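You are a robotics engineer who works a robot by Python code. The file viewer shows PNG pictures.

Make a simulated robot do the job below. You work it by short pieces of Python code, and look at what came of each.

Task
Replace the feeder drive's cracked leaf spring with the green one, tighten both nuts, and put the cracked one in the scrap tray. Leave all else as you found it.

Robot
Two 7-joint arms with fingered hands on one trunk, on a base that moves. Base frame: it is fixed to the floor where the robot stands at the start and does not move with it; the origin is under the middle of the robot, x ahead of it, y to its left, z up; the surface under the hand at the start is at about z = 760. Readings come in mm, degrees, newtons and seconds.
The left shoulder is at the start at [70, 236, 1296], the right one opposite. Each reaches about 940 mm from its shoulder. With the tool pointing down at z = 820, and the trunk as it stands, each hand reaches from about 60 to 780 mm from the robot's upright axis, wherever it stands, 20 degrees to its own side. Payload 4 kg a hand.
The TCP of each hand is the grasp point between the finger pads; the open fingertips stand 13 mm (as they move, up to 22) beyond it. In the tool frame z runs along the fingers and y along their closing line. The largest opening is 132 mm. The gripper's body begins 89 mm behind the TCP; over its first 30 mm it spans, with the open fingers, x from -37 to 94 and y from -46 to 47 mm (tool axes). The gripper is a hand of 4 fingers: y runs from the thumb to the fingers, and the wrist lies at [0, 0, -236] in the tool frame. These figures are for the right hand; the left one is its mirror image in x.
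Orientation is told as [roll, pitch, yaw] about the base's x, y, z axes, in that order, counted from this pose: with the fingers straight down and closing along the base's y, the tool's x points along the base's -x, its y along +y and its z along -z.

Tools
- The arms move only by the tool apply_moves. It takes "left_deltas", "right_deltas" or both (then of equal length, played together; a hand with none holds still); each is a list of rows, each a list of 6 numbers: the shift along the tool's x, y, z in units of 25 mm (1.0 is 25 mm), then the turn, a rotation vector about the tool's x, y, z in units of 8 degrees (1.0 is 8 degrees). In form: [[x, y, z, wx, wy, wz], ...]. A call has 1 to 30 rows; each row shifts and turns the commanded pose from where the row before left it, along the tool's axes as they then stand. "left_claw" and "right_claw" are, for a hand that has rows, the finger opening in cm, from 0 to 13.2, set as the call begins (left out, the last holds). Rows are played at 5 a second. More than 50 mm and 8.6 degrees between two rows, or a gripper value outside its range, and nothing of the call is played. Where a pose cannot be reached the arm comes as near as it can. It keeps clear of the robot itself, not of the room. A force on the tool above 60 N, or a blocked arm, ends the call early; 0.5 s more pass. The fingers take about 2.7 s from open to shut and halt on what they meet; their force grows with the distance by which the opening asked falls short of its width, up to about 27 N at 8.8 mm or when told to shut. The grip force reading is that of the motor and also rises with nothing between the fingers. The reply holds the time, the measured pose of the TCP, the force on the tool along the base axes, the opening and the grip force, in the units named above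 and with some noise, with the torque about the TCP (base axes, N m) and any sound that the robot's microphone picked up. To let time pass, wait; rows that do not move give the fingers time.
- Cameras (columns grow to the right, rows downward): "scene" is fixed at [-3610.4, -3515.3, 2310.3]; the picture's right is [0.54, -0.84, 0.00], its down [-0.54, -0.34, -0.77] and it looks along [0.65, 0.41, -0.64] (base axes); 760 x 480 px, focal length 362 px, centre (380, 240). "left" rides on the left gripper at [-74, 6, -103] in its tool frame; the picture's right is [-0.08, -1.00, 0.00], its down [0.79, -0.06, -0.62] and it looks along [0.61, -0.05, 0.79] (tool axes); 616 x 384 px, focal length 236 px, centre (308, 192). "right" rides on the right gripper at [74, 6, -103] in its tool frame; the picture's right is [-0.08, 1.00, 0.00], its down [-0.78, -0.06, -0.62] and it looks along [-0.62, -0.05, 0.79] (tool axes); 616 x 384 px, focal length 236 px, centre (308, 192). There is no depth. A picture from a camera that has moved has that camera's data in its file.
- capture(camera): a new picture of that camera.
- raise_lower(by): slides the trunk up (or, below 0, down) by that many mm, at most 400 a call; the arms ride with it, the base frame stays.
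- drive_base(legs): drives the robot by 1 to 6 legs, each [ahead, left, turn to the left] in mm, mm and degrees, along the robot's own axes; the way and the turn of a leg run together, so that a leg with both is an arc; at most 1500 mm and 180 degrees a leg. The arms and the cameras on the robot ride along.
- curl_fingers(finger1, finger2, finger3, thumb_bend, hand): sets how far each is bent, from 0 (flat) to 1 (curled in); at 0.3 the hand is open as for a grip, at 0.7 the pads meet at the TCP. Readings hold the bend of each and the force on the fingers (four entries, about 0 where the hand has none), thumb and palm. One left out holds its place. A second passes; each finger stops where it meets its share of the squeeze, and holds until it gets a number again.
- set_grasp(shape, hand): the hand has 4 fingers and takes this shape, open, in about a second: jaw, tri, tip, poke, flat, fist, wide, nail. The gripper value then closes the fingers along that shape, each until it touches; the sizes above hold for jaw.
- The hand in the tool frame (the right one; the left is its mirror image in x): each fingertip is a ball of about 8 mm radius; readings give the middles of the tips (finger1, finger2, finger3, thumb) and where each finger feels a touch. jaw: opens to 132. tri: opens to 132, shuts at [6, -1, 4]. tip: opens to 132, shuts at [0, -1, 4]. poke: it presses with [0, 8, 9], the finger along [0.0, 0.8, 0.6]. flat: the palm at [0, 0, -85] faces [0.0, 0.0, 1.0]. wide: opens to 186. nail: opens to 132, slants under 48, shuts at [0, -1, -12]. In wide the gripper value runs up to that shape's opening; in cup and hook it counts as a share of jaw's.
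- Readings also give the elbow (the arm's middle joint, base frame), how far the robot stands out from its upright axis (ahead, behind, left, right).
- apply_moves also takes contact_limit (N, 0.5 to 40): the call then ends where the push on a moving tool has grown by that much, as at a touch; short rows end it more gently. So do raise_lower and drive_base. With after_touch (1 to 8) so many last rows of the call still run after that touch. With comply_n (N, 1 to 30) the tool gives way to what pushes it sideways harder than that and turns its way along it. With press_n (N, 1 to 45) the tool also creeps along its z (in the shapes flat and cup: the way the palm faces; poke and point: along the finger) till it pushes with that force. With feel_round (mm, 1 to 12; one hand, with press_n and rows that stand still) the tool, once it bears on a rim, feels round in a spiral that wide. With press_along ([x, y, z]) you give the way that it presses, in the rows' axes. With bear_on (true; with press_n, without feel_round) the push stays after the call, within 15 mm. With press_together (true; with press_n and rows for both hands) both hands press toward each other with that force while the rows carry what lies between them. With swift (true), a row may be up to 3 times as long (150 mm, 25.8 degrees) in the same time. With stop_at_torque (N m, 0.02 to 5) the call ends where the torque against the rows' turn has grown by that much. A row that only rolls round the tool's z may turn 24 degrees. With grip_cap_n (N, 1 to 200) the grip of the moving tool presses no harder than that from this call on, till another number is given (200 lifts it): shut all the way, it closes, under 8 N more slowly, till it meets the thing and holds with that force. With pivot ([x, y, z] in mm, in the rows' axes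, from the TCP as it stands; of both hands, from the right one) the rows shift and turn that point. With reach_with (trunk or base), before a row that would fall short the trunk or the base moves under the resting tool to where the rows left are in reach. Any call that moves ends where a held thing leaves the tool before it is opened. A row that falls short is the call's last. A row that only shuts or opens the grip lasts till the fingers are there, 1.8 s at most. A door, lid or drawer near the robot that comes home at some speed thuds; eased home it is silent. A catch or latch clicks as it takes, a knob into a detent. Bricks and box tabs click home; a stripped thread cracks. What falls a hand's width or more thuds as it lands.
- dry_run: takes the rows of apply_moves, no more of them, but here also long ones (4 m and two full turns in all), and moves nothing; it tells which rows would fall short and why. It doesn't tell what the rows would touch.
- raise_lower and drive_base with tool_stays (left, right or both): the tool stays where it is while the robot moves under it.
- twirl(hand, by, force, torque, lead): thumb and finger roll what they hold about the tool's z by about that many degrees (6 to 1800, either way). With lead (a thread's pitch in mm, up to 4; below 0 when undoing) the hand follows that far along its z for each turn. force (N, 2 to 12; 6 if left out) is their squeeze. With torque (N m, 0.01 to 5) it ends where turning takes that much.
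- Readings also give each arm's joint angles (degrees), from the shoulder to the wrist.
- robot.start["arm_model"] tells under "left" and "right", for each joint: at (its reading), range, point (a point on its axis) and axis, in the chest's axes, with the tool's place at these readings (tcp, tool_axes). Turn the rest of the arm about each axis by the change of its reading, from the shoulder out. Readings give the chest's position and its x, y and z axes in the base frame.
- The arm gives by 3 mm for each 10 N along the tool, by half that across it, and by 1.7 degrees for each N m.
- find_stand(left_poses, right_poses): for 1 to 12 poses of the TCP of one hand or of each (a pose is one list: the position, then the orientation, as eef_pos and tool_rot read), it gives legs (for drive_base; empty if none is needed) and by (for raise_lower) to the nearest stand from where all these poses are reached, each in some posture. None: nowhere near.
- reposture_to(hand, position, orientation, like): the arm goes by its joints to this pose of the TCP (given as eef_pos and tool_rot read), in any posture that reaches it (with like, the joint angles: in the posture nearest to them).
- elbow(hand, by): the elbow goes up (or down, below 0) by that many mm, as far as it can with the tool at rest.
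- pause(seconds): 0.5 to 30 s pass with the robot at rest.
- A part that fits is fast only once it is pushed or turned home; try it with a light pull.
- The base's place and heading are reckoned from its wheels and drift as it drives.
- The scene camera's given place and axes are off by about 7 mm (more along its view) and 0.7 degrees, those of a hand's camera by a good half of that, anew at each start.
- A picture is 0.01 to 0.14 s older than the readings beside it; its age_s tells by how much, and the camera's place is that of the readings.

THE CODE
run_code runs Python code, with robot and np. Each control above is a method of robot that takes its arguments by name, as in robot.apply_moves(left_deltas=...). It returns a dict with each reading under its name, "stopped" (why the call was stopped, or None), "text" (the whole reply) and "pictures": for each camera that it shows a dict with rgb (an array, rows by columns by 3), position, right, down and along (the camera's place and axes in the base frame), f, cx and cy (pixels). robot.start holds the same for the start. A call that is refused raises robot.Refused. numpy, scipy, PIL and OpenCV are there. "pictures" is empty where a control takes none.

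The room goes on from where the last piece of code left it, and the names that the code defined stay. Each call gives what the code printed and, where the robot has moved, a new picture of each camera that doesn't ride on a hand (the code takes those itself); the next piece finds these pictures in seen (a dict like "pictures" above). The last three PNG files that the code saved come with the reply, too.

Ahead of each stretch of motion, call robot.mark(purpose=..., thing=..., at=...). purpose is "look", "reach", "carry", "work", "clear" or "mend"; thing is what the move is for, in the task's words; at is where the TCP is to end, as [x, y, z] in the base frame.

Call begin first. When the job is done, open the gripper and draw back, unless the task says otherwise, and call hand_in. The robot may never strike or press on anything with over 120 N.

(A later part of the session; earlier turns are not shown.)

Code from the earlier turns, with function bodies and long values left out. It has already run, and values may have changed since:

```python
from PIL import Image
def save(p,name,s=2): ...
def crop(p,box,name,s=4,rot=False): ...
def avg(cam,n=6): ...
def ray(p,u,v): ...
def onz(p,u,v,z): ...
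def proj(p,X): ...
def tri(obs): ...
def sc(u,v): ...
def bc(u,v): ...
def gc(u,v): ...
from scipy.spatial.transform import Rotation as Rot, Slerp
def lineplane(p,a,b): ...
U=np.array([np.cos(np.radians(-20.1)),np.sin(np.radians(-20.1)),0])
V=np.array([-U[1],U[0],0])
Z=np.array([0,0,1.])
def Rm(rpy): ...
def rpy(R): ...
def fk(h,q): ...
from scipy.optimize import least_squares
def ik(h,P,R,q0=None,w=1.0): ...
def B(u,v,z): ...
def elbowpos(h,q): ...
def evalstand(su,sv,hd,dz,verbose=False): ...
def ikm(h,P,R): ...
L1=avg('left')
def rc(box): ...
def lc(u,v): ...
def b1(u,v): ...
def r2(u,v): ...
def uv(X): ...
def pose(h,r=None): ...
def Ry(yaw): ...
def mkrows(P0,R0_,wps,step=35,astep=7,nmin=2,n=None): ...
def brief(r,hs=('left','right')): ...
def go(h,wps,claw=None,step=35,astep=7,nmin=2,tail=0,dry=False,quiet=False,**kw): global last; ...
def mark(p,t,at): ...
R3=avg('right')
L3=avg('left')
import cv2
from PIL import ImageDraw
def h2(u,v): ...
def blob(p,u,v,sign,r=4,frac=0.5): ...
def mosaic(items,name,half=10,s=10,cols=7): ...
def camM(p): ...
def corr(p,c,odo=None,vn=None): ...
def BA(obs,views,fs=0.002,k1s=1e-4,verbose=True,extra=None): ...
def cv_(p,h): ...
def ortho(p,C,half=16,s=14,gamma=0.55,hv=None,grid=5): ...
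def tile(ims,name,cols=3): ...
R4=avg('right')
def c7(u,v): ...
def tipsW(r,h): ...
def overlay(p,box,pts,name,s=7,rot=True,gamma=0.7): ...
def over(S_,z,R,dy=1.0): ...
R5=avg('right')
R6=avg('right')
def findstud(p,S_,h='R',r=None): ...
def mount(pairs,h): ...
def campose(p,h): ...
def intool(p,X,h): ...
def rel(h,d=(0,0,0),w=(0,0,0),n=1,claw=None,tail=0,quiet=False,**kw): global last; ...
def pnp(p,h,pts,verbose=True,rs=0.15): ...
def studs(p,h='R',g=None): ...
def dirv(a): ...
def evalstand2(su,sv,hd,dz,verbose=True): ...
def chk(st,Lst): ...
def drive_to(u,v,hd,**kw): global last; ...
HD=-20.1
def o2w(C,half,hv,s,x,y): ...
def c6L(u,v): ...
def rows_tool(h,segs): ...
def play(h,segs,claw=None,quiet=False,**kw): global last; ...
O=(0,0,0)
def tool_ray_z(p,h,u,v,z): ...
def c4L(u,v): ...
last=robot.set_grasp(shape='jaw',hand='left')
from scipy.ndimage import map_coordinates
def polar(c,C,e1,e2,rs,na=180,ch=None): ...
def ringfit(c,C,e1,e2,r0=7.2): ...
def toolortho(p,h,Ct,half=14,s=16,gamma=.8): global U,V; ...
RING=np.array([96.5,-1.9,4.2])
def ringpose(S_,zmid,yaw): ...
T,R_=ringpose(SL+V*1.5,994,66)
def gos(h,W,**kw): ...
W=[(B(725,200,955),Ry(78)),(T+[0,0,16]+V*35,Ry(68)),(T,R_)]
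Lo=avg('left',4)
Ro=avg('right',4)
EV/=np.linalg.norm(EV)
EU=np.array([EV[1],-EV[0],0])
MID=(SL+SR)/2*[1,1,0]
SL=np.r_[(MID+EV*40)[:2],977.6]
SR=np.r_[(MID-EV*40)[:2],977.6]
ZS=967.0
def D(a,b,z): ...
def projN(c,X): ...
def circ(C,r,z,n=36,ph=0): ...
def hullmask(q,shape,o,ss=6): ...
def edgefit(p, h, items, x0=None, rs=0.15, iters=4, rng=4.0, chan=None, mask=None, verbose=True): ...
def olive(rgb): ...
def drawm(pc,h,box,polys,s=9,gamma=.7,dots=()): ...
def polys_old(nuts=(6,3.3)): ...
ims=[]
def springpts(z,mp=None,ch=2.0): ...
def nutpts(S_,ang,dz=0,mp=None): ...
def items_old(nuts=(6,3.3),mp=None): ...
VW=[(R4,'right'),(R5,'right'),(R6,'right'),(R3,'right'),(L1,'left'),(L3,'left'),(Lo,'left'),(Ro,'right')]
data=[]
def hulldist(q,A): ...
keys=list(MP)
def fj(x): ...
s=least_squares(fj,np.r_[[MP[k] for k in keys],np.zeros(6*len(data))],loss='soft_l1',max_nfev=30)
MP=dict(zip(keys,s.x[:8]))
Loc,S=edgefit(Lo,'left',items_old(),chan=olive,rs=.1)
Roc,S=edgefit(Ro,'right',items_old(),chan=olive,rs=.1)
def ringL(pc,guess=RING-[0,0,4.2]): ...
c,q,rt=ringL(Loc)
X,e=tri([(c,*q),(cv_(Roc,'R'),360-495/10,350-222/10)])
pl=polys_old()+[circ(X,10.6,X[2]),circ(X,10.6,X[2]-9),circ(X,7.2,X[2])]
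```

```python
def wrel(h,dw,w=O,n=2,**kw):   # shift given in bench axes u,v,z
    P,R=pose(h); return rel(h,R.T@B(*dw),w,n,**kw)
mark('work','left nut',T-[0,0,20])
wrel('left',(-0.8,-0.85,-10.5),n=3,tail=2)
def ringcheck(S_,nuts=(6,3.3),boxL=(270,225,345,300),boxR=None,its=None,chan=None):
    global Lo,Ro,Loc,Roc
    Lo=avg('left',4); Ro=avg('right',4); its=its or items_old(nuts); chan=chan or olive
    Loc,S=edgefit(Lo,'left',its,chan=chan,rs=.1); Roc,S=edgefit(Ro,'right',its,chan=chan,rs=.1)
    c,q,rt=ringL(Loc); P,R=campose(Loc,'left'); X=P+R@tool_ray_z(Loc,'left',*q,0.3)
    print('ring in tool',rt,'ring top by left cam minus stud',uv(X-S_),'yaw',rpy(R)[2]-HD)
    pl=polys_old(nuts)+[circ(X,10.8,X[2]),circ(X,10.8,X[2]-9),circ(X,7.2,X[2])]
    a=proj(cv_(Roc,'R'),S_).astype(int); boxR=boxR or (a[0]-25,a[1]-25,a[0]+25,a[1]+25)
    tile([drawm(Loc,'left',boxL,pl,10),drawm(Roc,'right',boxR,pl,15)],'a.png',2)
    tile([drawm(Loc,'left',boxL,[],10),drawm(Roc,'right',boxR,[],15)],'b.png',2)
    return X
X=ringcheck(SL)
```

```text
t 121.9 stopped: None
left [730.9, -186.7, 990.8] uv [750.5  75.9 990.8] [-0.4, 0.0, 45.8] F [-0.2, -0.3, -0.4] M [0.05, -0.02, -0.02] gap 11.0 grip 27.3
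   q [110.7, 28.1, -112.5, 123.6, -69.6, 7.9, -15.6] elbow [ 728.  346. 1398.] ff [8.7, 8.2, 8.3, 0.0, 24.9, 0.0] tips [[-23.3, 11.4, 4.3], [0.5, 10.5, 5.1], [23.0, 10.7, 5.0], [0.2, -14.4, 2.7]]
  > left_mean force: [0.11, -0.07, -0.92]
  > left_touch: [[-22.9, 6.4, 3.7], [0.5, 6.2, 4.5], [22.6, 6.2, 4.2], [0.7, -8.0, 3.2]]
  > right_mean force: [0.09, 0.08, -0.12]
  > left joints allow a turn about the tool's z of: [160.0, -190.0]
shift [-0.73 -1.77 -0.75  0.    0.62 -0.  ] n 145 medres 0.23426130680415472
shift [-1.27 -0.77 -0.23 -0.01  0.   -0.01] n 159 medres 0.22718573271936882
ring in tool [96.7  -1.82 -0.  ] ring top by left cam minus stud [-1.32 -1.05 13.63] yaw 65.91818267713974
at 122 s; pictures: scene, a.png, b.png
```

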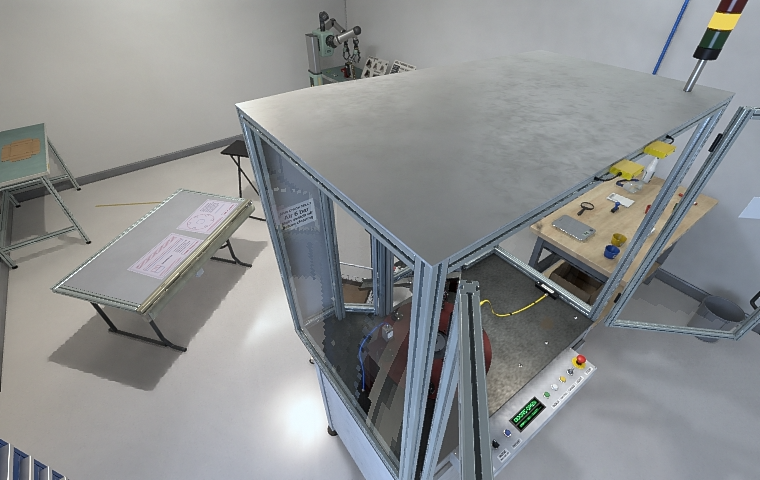

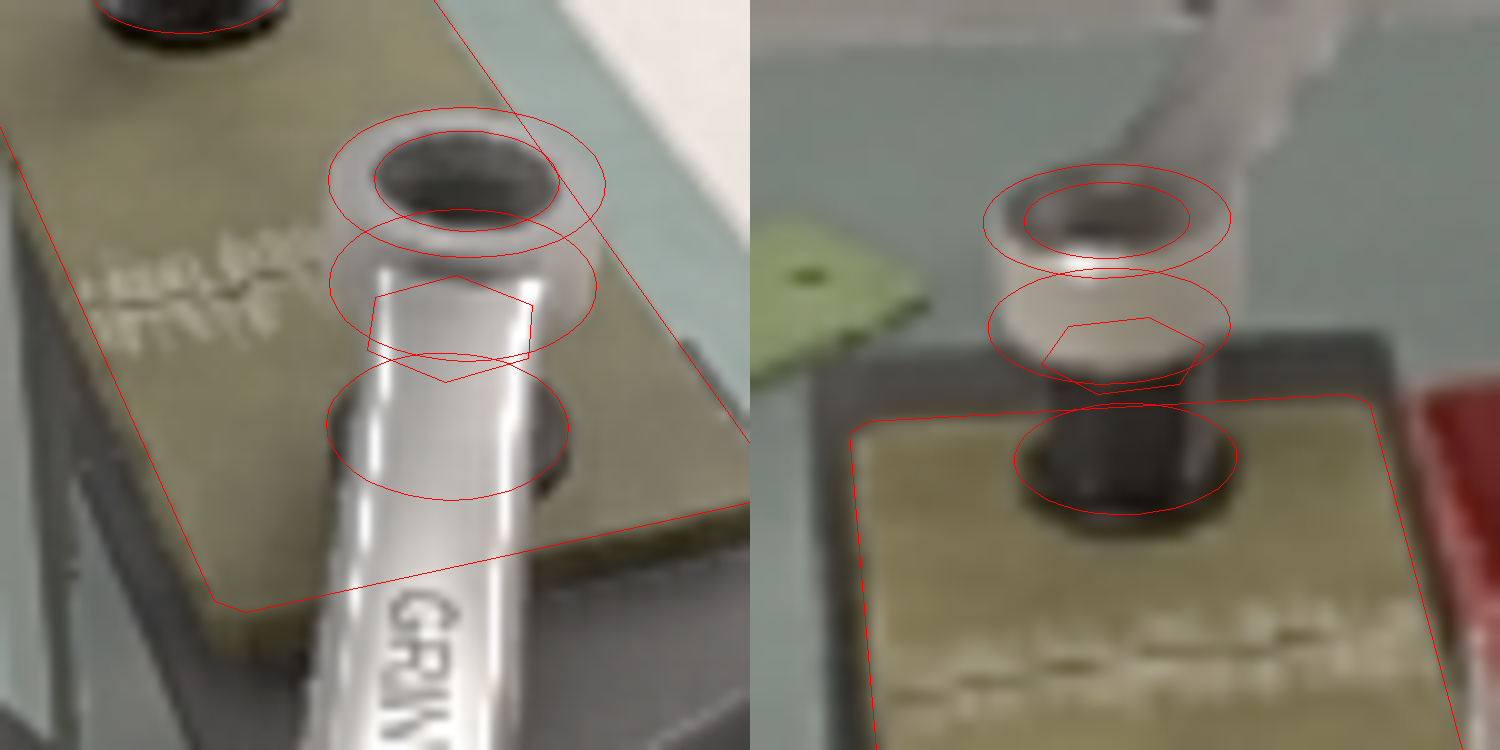

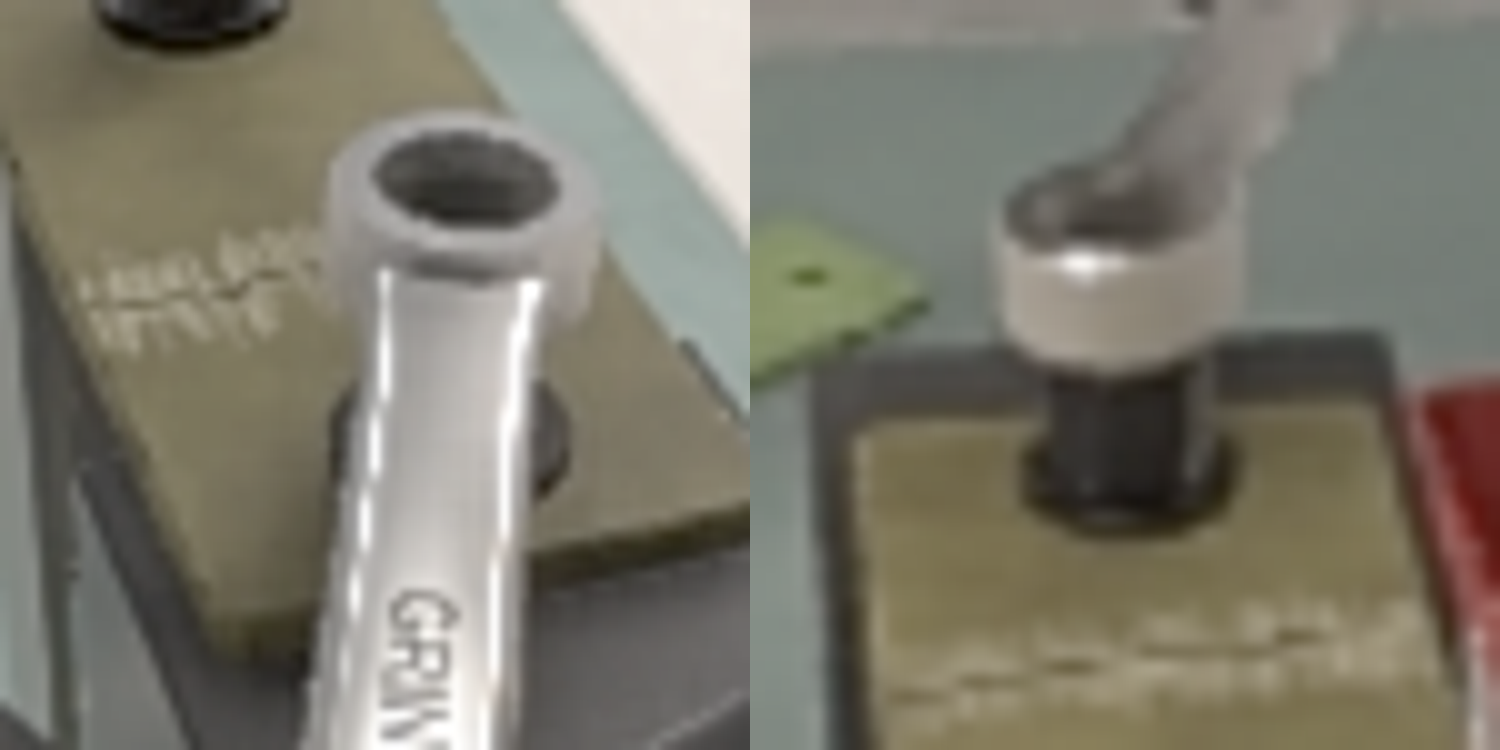

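```python
import inspect
def edgefit(p,h,items,x0=None,rs=0.12,iters=4,rng=4.0,chan=None,mask=None,verbose=True,thr=0.04):
    c=cv_(p,h[0].upper()); rgb=p['rgb'].astype(float)
    g=chan(rgb); x=np.zeros(6) if x0 is None else x0.copy()
    for it in range(iters):
        cc=corr(c,np.zeros(7),None,x); S=[]
        for k,(pts,sg) in enumerate(items):
            q=projN(cc,pts); hi=cv2.convexHull(q.astype(np.float32),returnPoints=False)[:,0]; cen=q[hi].mean(0)
            for i,j in zip(hi,np.roll(hi,-1)):
                L_=np.linalg.norm(q[j]-q[i]); n=max(1,int(L_/1.5))
                if L_<0.3: continue
                t_=(q[j]-q[i])/L_; nr=np.array([t_[1],-t_[0]]); nr*=np.sign(nr@(q[i]-cen))
                for t in (np.arange(n)+.5)/n:
                    X=pts[i]*(1-t)+pts[j]*t; a=proj(cc,X)
                    if not(3<a[0]<613 and 3<a[1]<381) or (mask is not None and mask(a)): continue
                    s=np.arange(-rng,rng+.01,.25); pr=map_coordinates(g,[a[1]+s*nr[1]-.5,a[0]+s*nr[0]-.5],order=1); gr=-sg*np.gradient(pr)*4
                    m=gr.argmax()
                    if gr[m]<thr or m<2 or m>len(s)-3: continue
                    w=np.clip(gr-0.5*gr[m],0,None)*(np.abs(s-s[m])<1.6); e=(w*s).sum()/w.sum()
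                    S.append((X,a+e*nr,nr,k))
        Xs=np.array([s[0] for s in S]); A=np.array([s[1] for s in S]); N=np.array([s[2] for s in S])
        def f(y):
            r=((projN(corr(c,np.zeros(7),None,y),Xs)-A)*N).sum(1)/0.5
            return np.r_[np.sign(r)*np.sqrt(np.log1p(r*r)),y[:3]/1.5*3,y[3:]/rs*3]
        s=least_squares(f,x); x=s.x; rng=max(2.,rng*.7)
    if verbose: print('shift',x,'n',len(S),'medres',round(np.median(np.abs(s.fun[:-6]))*.5,2))
    pc=corr(p,np.zeros(7),None,x); o=c['position']-p['position']; pc['position']=pc['position']+o-Rot.from_rotvec(np.radians(x[3:])).apply(o)
    return pc,S
Loc,S=edgefit(Lo,'left',items_old(),chan=olive,rs=.1); Roc,S=edgefit(Ro,'right',items_old(),chan=olive,rs=.1)
c,q,rt=ringL(Loc); a=proj(cv_(Roc,'R'),SL).astype(int)
X,e=tri([(c,*q),(cv_(Roc,'R'),a[0]+25-(1118-750-4)/15,a[1]+25-214/15)]); print('ring top',uv(X),e,'minus stud',uv(X-SL),'in tool',intool(Loc,X,'left'))
```

```text
shift [-1.28 -0.73  1.16 -0.02  0.03 -0.02] n 144 medres 0.27
shift [-0.94 -0.35 -0.48 -0.01  0.01  0.01] n 159 medres 0.21
ring top [712.48 -13.56 991.56] [array([ 0.5, -0.2]), array([0.3, 0.1])] minus stud [-1.06 -0.59 13.96] in tool [97.72 -2.29  0.79]
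at 122 s; pictures: none, as the robot has not moved
```

```python
P,R=pose('left'); d=R.T@B(0.7,0.5,-1.0)
play('left',[(d,O,2),((0,0,10.5),O,9),(O,O,2)],contact_limit=2.0)
X=ringcheck(SL)
```

```text
t 124.7 stopped: None
left [731.6, -187.6, 977.9] uv [751.5  75.2 977.9] [-0.4, 0.2, 45.8] F [-1.4, -0.6, 0.3] M [-0.06, 0.06, -0.04] gap 11.1 grip 27.0
   q [109.2, 28.0, -113.3, 123.1, -68.9, 6.2, -16.1] elbow [ 729.  347. 1389.] ff [8.7, 8.2, 8.8, 0.1, 25.7, 0.1] tips [[-23.3, 11.4, 4.3], [0.5, 10.5, 5.1], [23.0, 10.7, 5.0], [0.2, -14.4, 2.7]]
  > left_mean force: [-0.87, -0.46, -0.35]
  > left_touch: [[-23.4, 6.2, 3.9], [-0.2, 6.3, 4.4], [23.2, 4.9, 4.6], [0.0, -7.9, 3.2]]
  > right_mean force: [0.33, 0.12, 0.21]
  > left joints allow a turn about the tool's z of: [160.0, -190.0]
shift [-0.01 -0.1   0.6  -0.01  0.01 -0.  ] n 147 medres 0.23
shift [-0.97 -0.26 -0.4  -0.01  0.02  0.01] n 154 medres 0.19
ring in tool [93.82 -1.31 -0.  ] ring top by left cam minus stud [-0.72  2.09  2.17] yaw 65.88029707538726
at 125 s; pictures: scene, a.png, b.png
```

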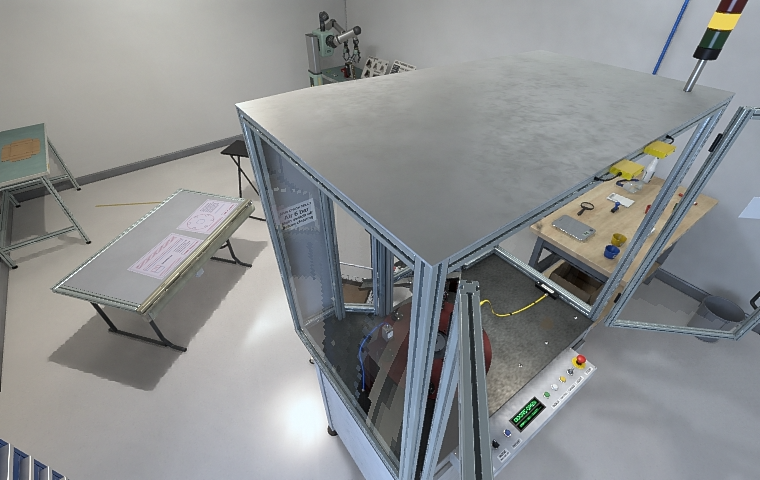

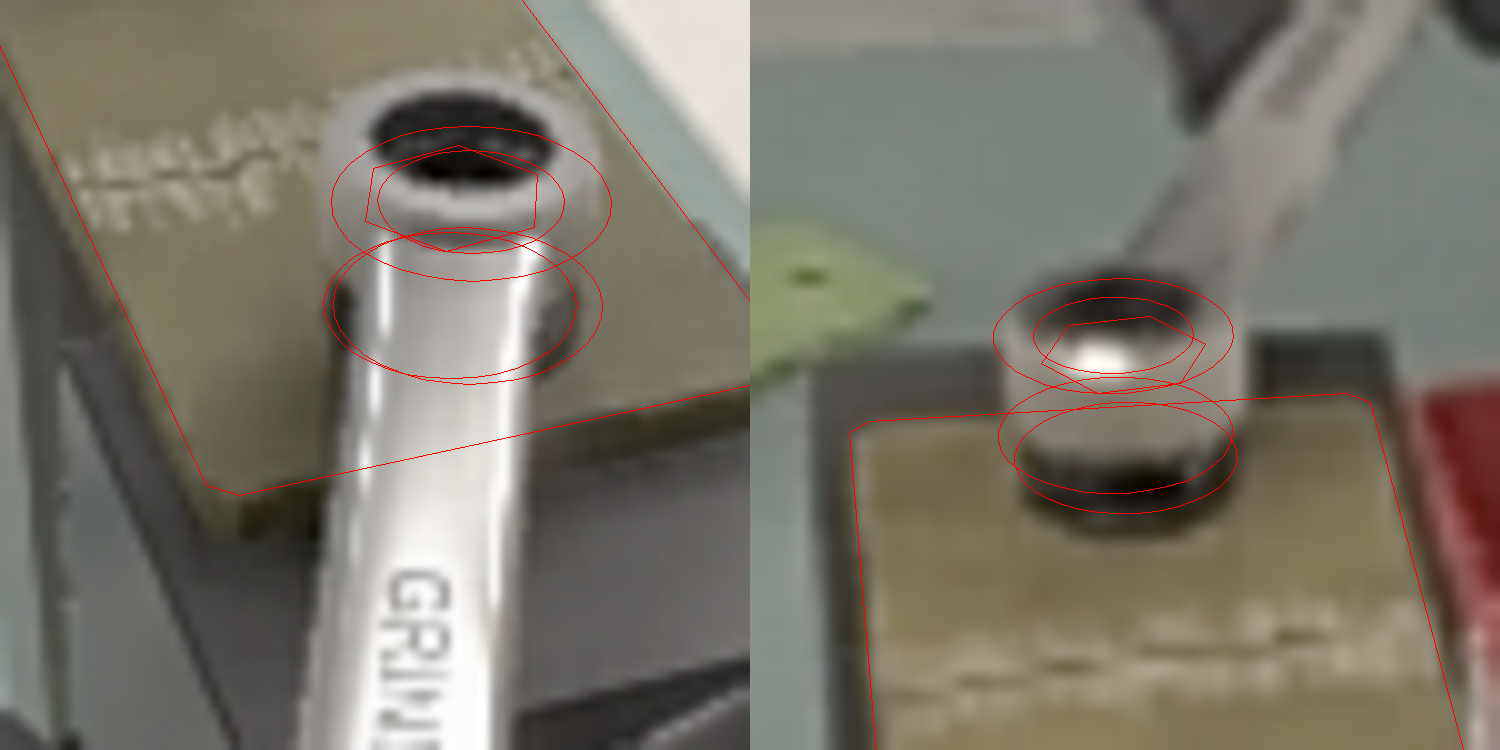

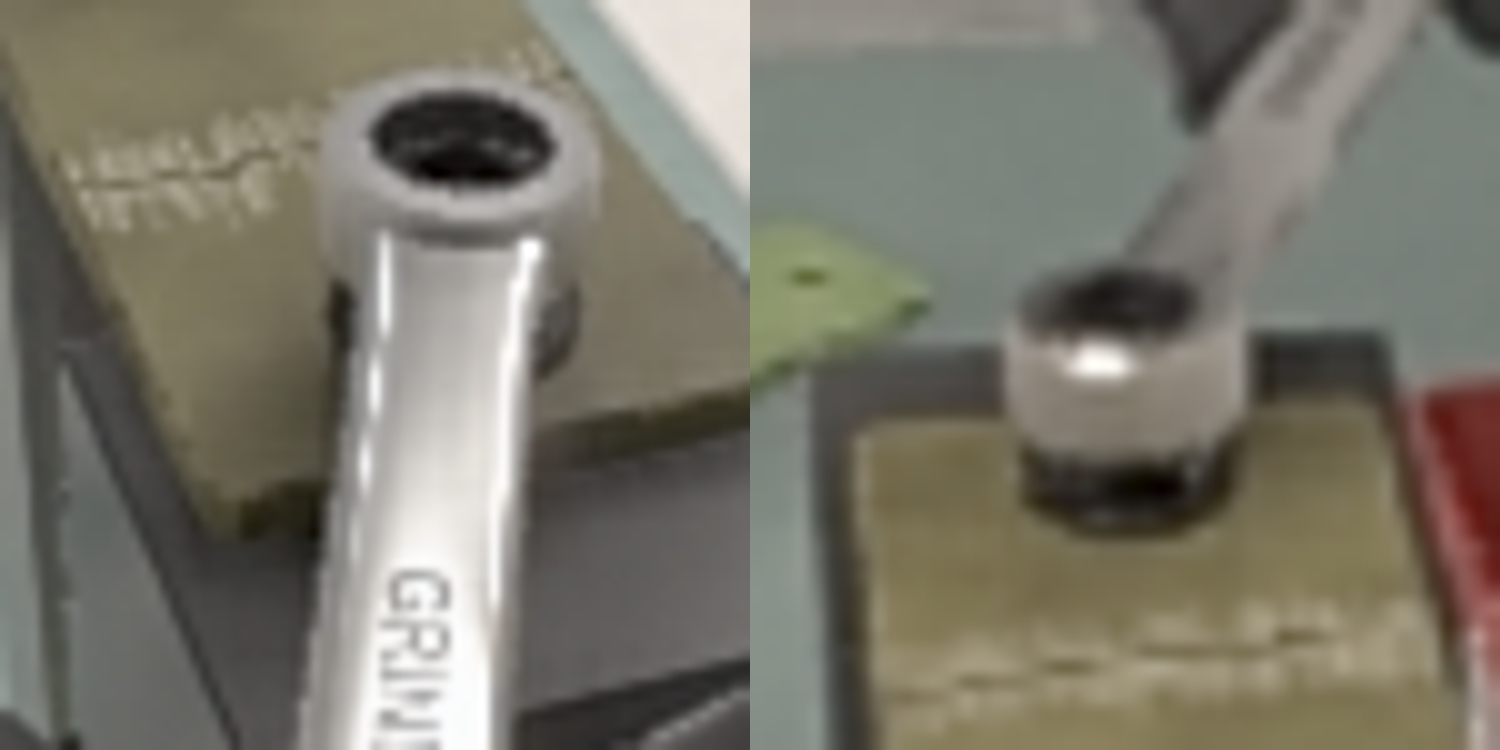

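```python
PV=[97.0,-1.9,2.0]
def torque(r,S_,h='left'):
    F=np.array(r.get(h+'_mean force',r[h+'_contact_force'])); P=np.array(r[h+'_eef_pos']); M=np.array(r[h+'_moment'])
    return np.cross((P-S_)/1000,F)[2]+M[2]
def look2(S_,name='b.png',boxL=(255,150,360,300)):
    global Lo,Ro
    Lo=avg('left',3); Ro=avg('right',3); a=proj(cv_(Ro,'R'),S_).astype(int)
    tile([drawm(Lo,'left',boxL,[],6),drawm(Ro,'right',(a[0]-30,a[1]-30,a[0]+30,a[1]+30),[],15)],name,2)
play('left',[((0.4,0,1.0),O,1),(O,(0,0,-12),8),(O,O,2)],pivot=PV,contact_limit=18)
print('torque on hand about stud',torque(last,SL)); look2(SL)
```

```text
t 127.1 stopped: None
left [715.1, -174.8, 977.9] uv [731.6  81.6 977.9] [-0.1, 0.0, 57.8] F [2.1, -1.1, 0.8] M [-0.03, 0.03, 0.01] gap 11.0 grip 27.1
   q [108.4, 29.0, -111.9, 127.2, -70.2, 4.9, -1.1] elbow [ 732.  352. 1384.] ff [8.2, 7.8, 8.3, 0.0, 26.4, 0.1] tips [[-23.5, 10.8, 3.9], [-0.1, 11.4, 5.0], [22.6, 10.5, 4.1], [0.4, -15.3, 3.2]]
  > left_mean force: [1.61, -1.72, 0.36]
  > left_touch: [[-23.6, 6.4, 4.3], [0.2, 4.7, 4.7], [22.8, 4.6, 4.0], [-0.3, -8.9, 2.7]]
  > right_mean force: [-0.56, 0.4, -0.03]
  > left joints allow a turn about the tool's z of: [170.0, -170.0]
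torque on hand about stud -0.20807372452320633
at 127 s; pictures: scene, b.png
```

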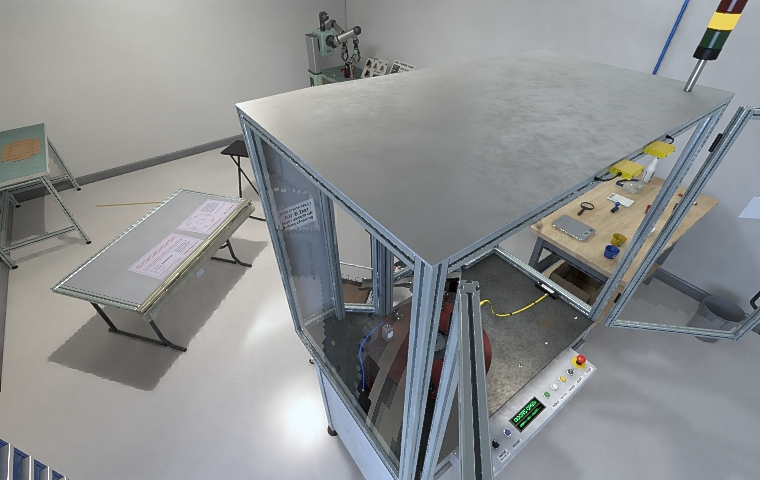

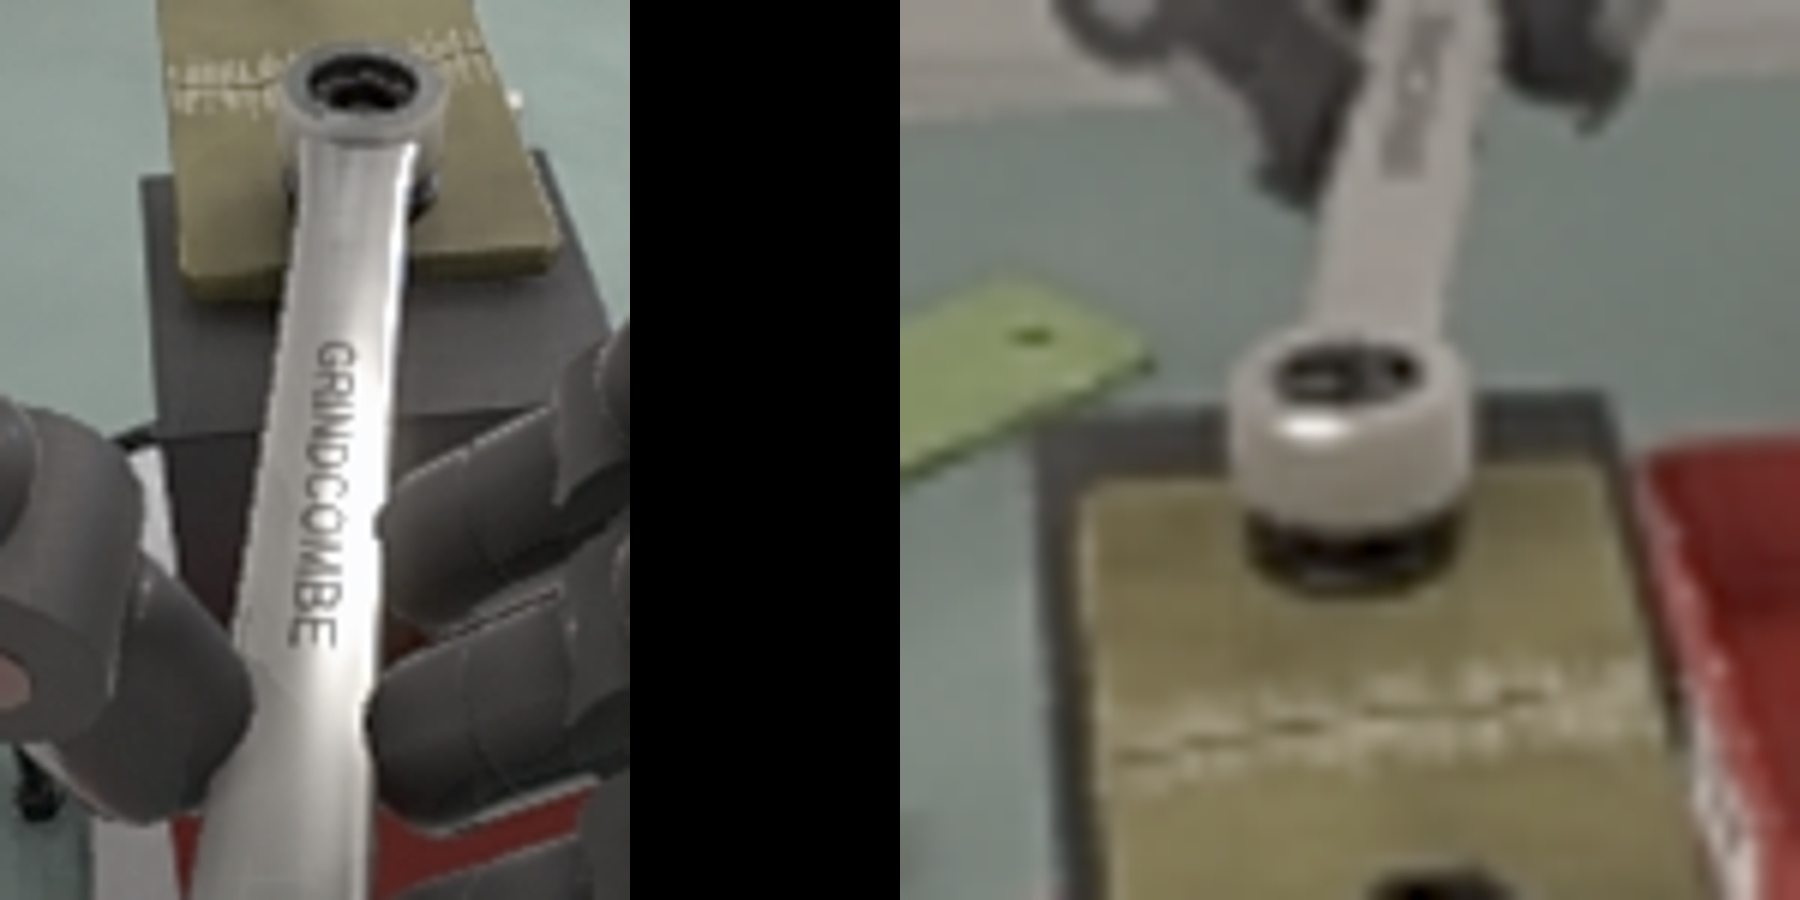

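```python
play('left',[(O,(0,0,-12),6),(O,O,2)],pivot=PV,contact_limit=12)
print('torque on hand about stud',torque(last,SL)); look2(SL)
```

```text
t 129.1 stopped: None
left [697.2, -166.2, 976.6] uv [711.9  83.5 976.6] [0.0, 0.1, 69.8] F [2.7, 1.1, 0.8] M [-0.05, 0.02, 0.02] gap 11.0 grip 27.3
   q [108.1, 29.1, -111.3, 130.6, -70.5, 4.1, 14.2] elbow [ 733.  352. 1384.] ff [8.2, 7.8, 8.5, 0.0, 26.2, 0.0] tips [[-23.5, 10.8, 3.9], [-0.1, 11.4, 5.0], [23.7, 9.9, 4.1], [0.4, -15.3, 3.2]]
  > left_mean force: [1.98, 0.71, 0.93]
  > left_touch: [[-22.6, 5.9, 4.7], [-0.9, 4.4, 4.4], [22.8, 5.1, 4.3], [0.6, -9.2, 2.8]]
  > right_mean force: [0.1, -0.14, -0.01]
  > left joints allow a turn about the tool's z of: [190.0, -160.0]
torque on hand about stud -0.13814463061548307
at 129 s; pictures: scene, b.png
```

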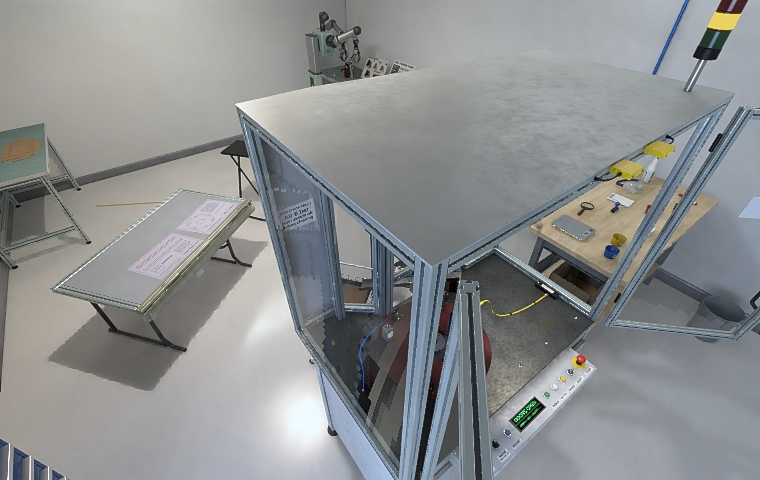

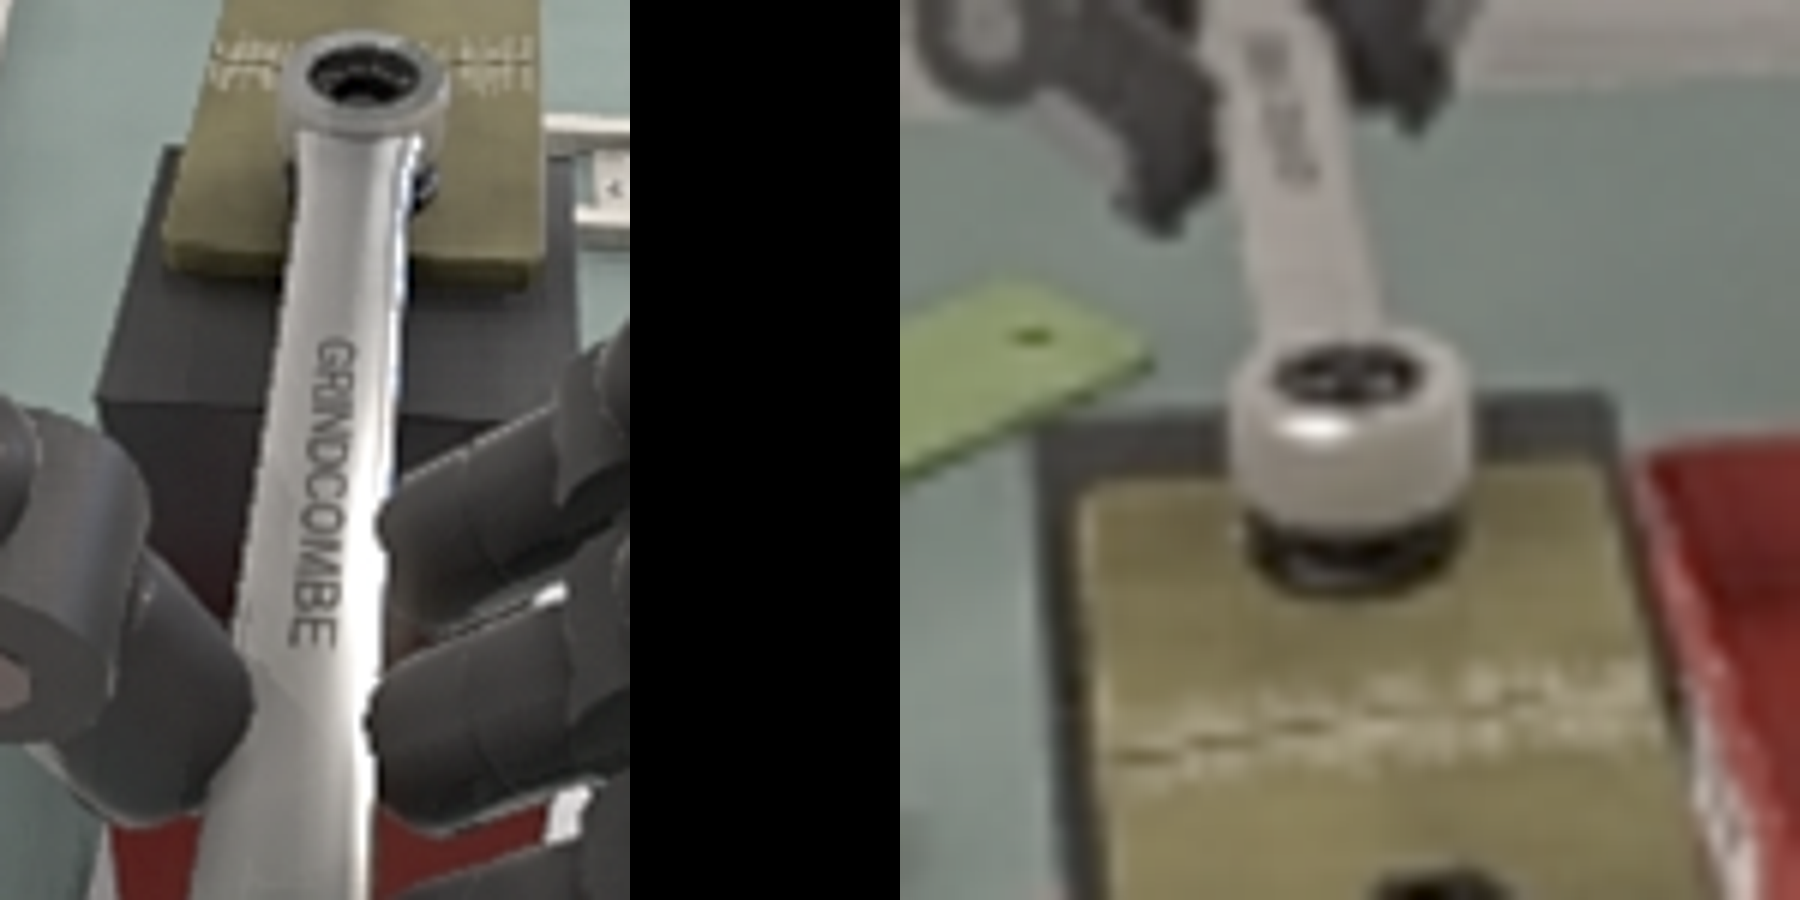

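```python
play('left',[(O,(0,0,-36),9),(O,O,4)],pivot=PV,contact_limit=12)
print('torque on hand about stud',torque(last,SL)); look2(SL)
```

```text
t 132.5 stopped: None
left [636.6, -164.7, 977.3] uv [654.4  64.1 977.3] [0.0, 0.1, 105.9] F [0.3, 3.0, 0.1] M [-0.04, -0.01, 0.02] gap 11.1 grip 27.0
   q [108.9, 22.4, -110.9, 138.0, -68.2, 1.8, 63.8] elbow [ 739.  314. 1396.] ff [8.8, 8.1, 8.2, 0.0, 25.7, 0.0] tips [[-23.0, 12.2, 5.1], [-0.1, 11.4, 5.0], [23.7, 9.9, 4.1], [0.4, -15.3, 3.2]]
  > left_mean force: [-0.2, 2.81, 0.28]
  > left_touch: [[-22.1, 6.4, 3.9], [-0.8, 4.7, 4.1], [23.2, 5.5, 3.6], [-0.5, -9.1, 3.2]]
  > right_mean force: [0.25, -0.27, 0.11]
  > left joints allow a turn about the tool's z of: [230.0, -110.0]
torque on hand about stud -0.043019828709580765
at 133 s; pictures: scene, b.png
```

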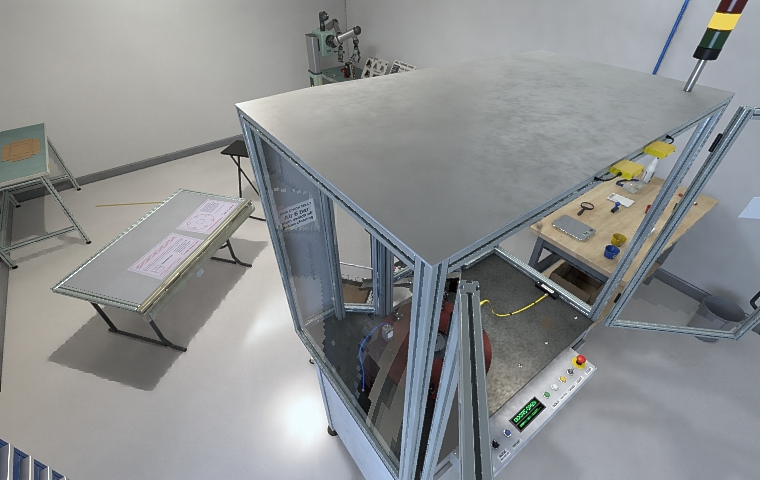

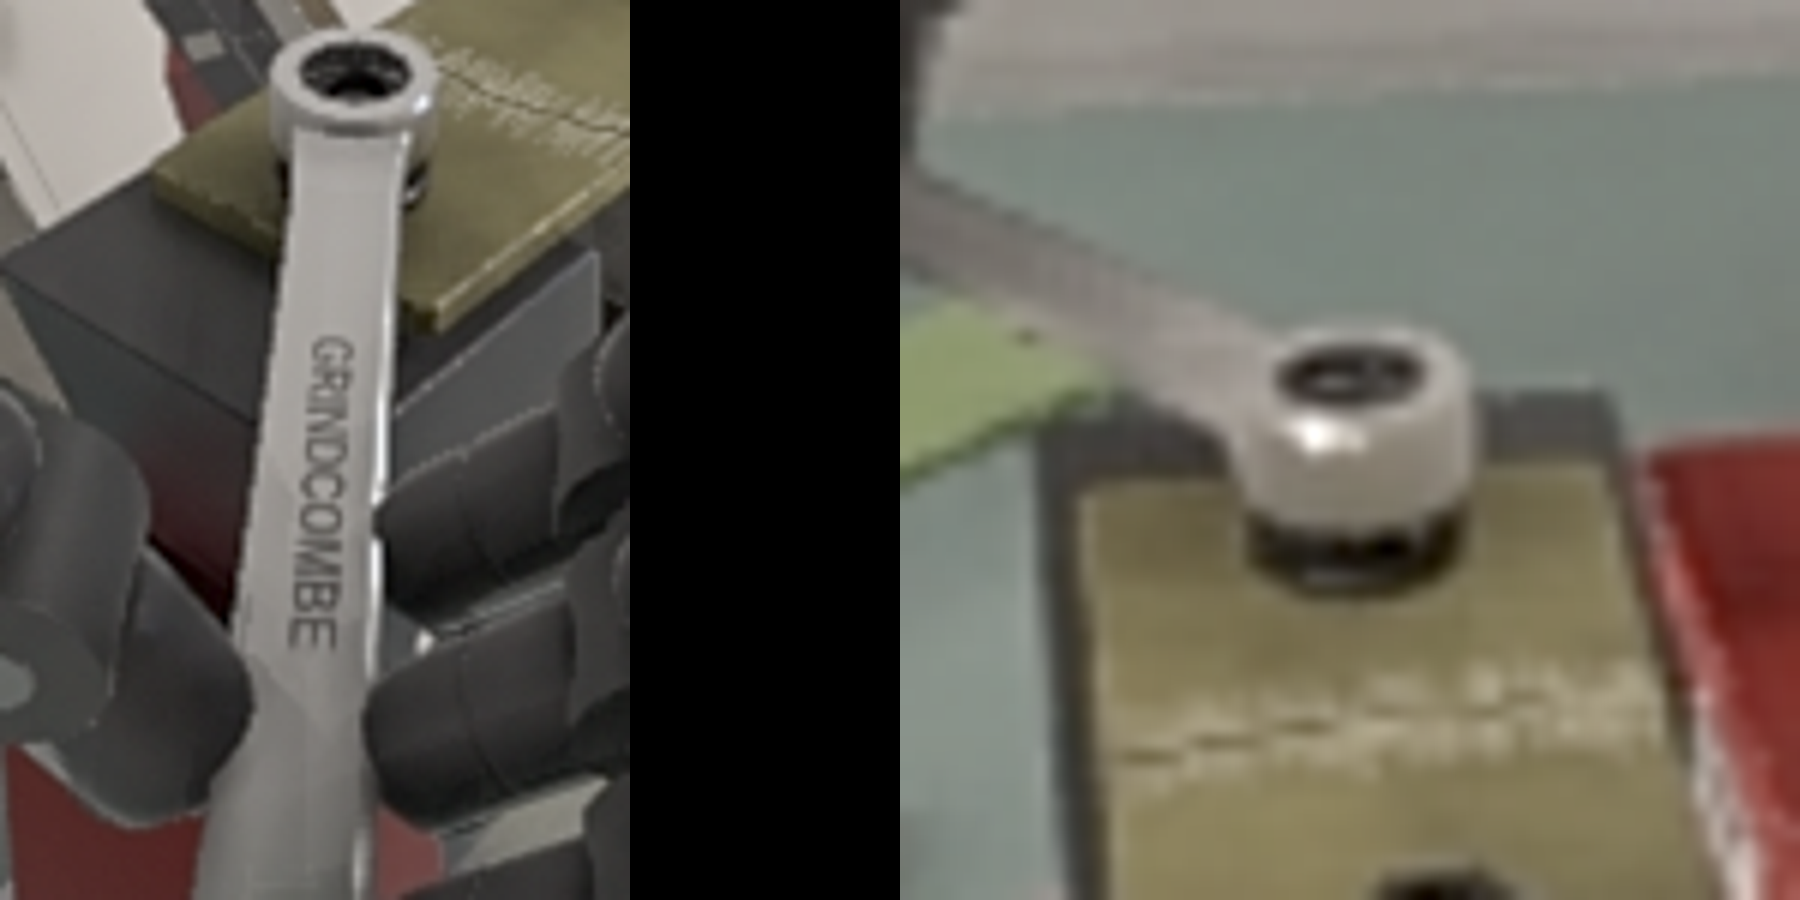

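```python
mark('clear','left nut',pose('left')[0]+[0,0,18])
play('left',[((-0.6,0,0),(0,0,2.7),2),((0,0,-18),O,6)],pivot=PV,contact_limit=5)
Lq=avg('left',3); print(ringL(Lq)[2])
```

```text
t 134.5 stopped: None
left [642.8, -165.0, 993.8] uv [660.4  66.  993.8] [-0.3, -0.1, 103.2] F [-0.4, -0.2, -0.9] M [-0.03, 0.02, 0.01] gap 11.0 grip 27.3
   q [111.3, 23.5, -109.1, 138.7, -69.1, 5.1, 61.2] elbow [ 734.  318. 1409.] ff [8.7, 7.9, 8.5, 0.0, 25.0, 0.0] tips [[-22.7, 10.9, 3.4], [-0.1, 11.4, 5.0], [22.2, 10.8, 5.1], [0.4, -15.3, 3.2]]
  > left_touch: [[-22.9, 6.2, 4.1], [0.7, 5.6, 3.7], [22.8, 4.0, 3.9], [-0.3, -8.4, 3.0]]
  > left joints allow a turn about the tool's z of: [230.0, -110.0]
[98.84 -2.24  0.  ]
at 134 s; pictures: scene
```

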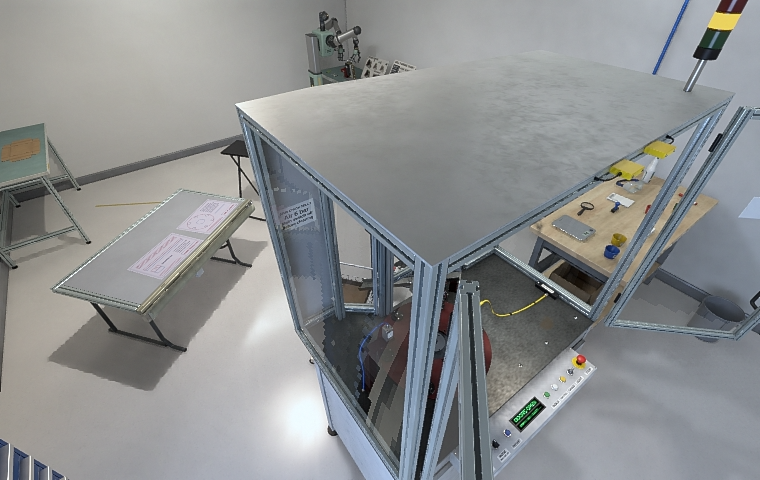

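```python
RING=np.array([97.2,-2.1,3.5])
T,R_=ringpose(SR,988,122.8)
mark('carry','spanner',T)
P,R=pose('left')
gos('left',[((P+T)/2+[0,0,4],R_),(T,R_)],step=20,tail=3)
def ringcheck(S_,nuts=(6,3.3),boxL=(270,225,345,300),its=None,chan=None,zt=-0.8,hb=25):
    global Lo,Ro,Loc,Roc,bR
    Lo=avg('left',4); Ro=avg('right',4); its=its or items_old(nuts); chan=chan or olive
    Loc,S=edgefit(Lo,'left',its,chan=chan,rs=.1); Roc,S=edgefit(Ro,'right',its,chan=chan,rs=.1)
    c,q,rt=ringL(Loc,RING+[1,0,-3.5]); P,R=campose(Loc,'left'); X=P+R@tool_ray_z(Loc,'left',*q,zt)
    print('ring in tool',rt,'ring top by left cam minus stud',uv(X-S_),'yaw',rpy(R)[2]-HD)
    pl=polys_old(nuts)+[circ(X,10.8,X[2]),circ(X,10.8,X[2]-9),circ(X,7.2,X[2])]
    a=proj(cv_(Roc,'R'),S_+[0,0,3]).astype(int); bR=(a[0]-hb,a[1]-hb,a[0]+hb,a[1]+hb)
    tile([drawm(Loc,'left',boxL,pl,10),drawm(Roc,'right',bR,pl,15),drawm(Loc,'left',boxL,[],10),drawm(Roc,'right',bR,[],15)],'a.png',2)
    return X,q
X,qL=ringcheck(SR)
```

```text
t 136.3 stopped: None
left [614.2, -235.5, 991.8] uv [657.7 -10.1 991.8] [0.0, 0.3, 102.6] F [-0.3, -0.1, -0.6] M [0.0, -0.03, -0.03] gap 11.0 grip 26.9
   q [109.5, 10.8, -106.1, 129.2, -68.5, 6.9, 64.7] elbow [ 745.  241. 1404.] ff [8.8, 7.8, 8.2, 0.0, 24.9, 0.0] tips [[-22.7, 10.9, 3.4], [-0.1, 11.4, 5.0], [22.2, 10.8, 5.1], [0.4, -15.3, 3.2]]
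  > left_mean force: [-0.34, -0.24, -0.76]
  > left_touch: [[-22.8, 6.4, 4.5], [0.0, 6.1, 4.1], [22.9, 4.8, 3.6], [-0.4, -8.3, 2.5]]
  > right_mean force: [-0.09, 0.13, -0.35]
  > left joints allow a turn about the tool's z of: [240.0, -110.0]
shift [-0.72 -1.58 -0.25 -0.01  0.   -0.02] n 115 medres 0.31
shift [-0.94 -0.15 -0.42 -0.01  0.02  0.  ] n 131 medres 0.23
ring in tool [98.83 -2.21 -0.  ] ring top by left cam minus stud [-1.33  0.42 16.29] yaw 122.72855916445073
at 136 s; pictures: scene, a.png
```

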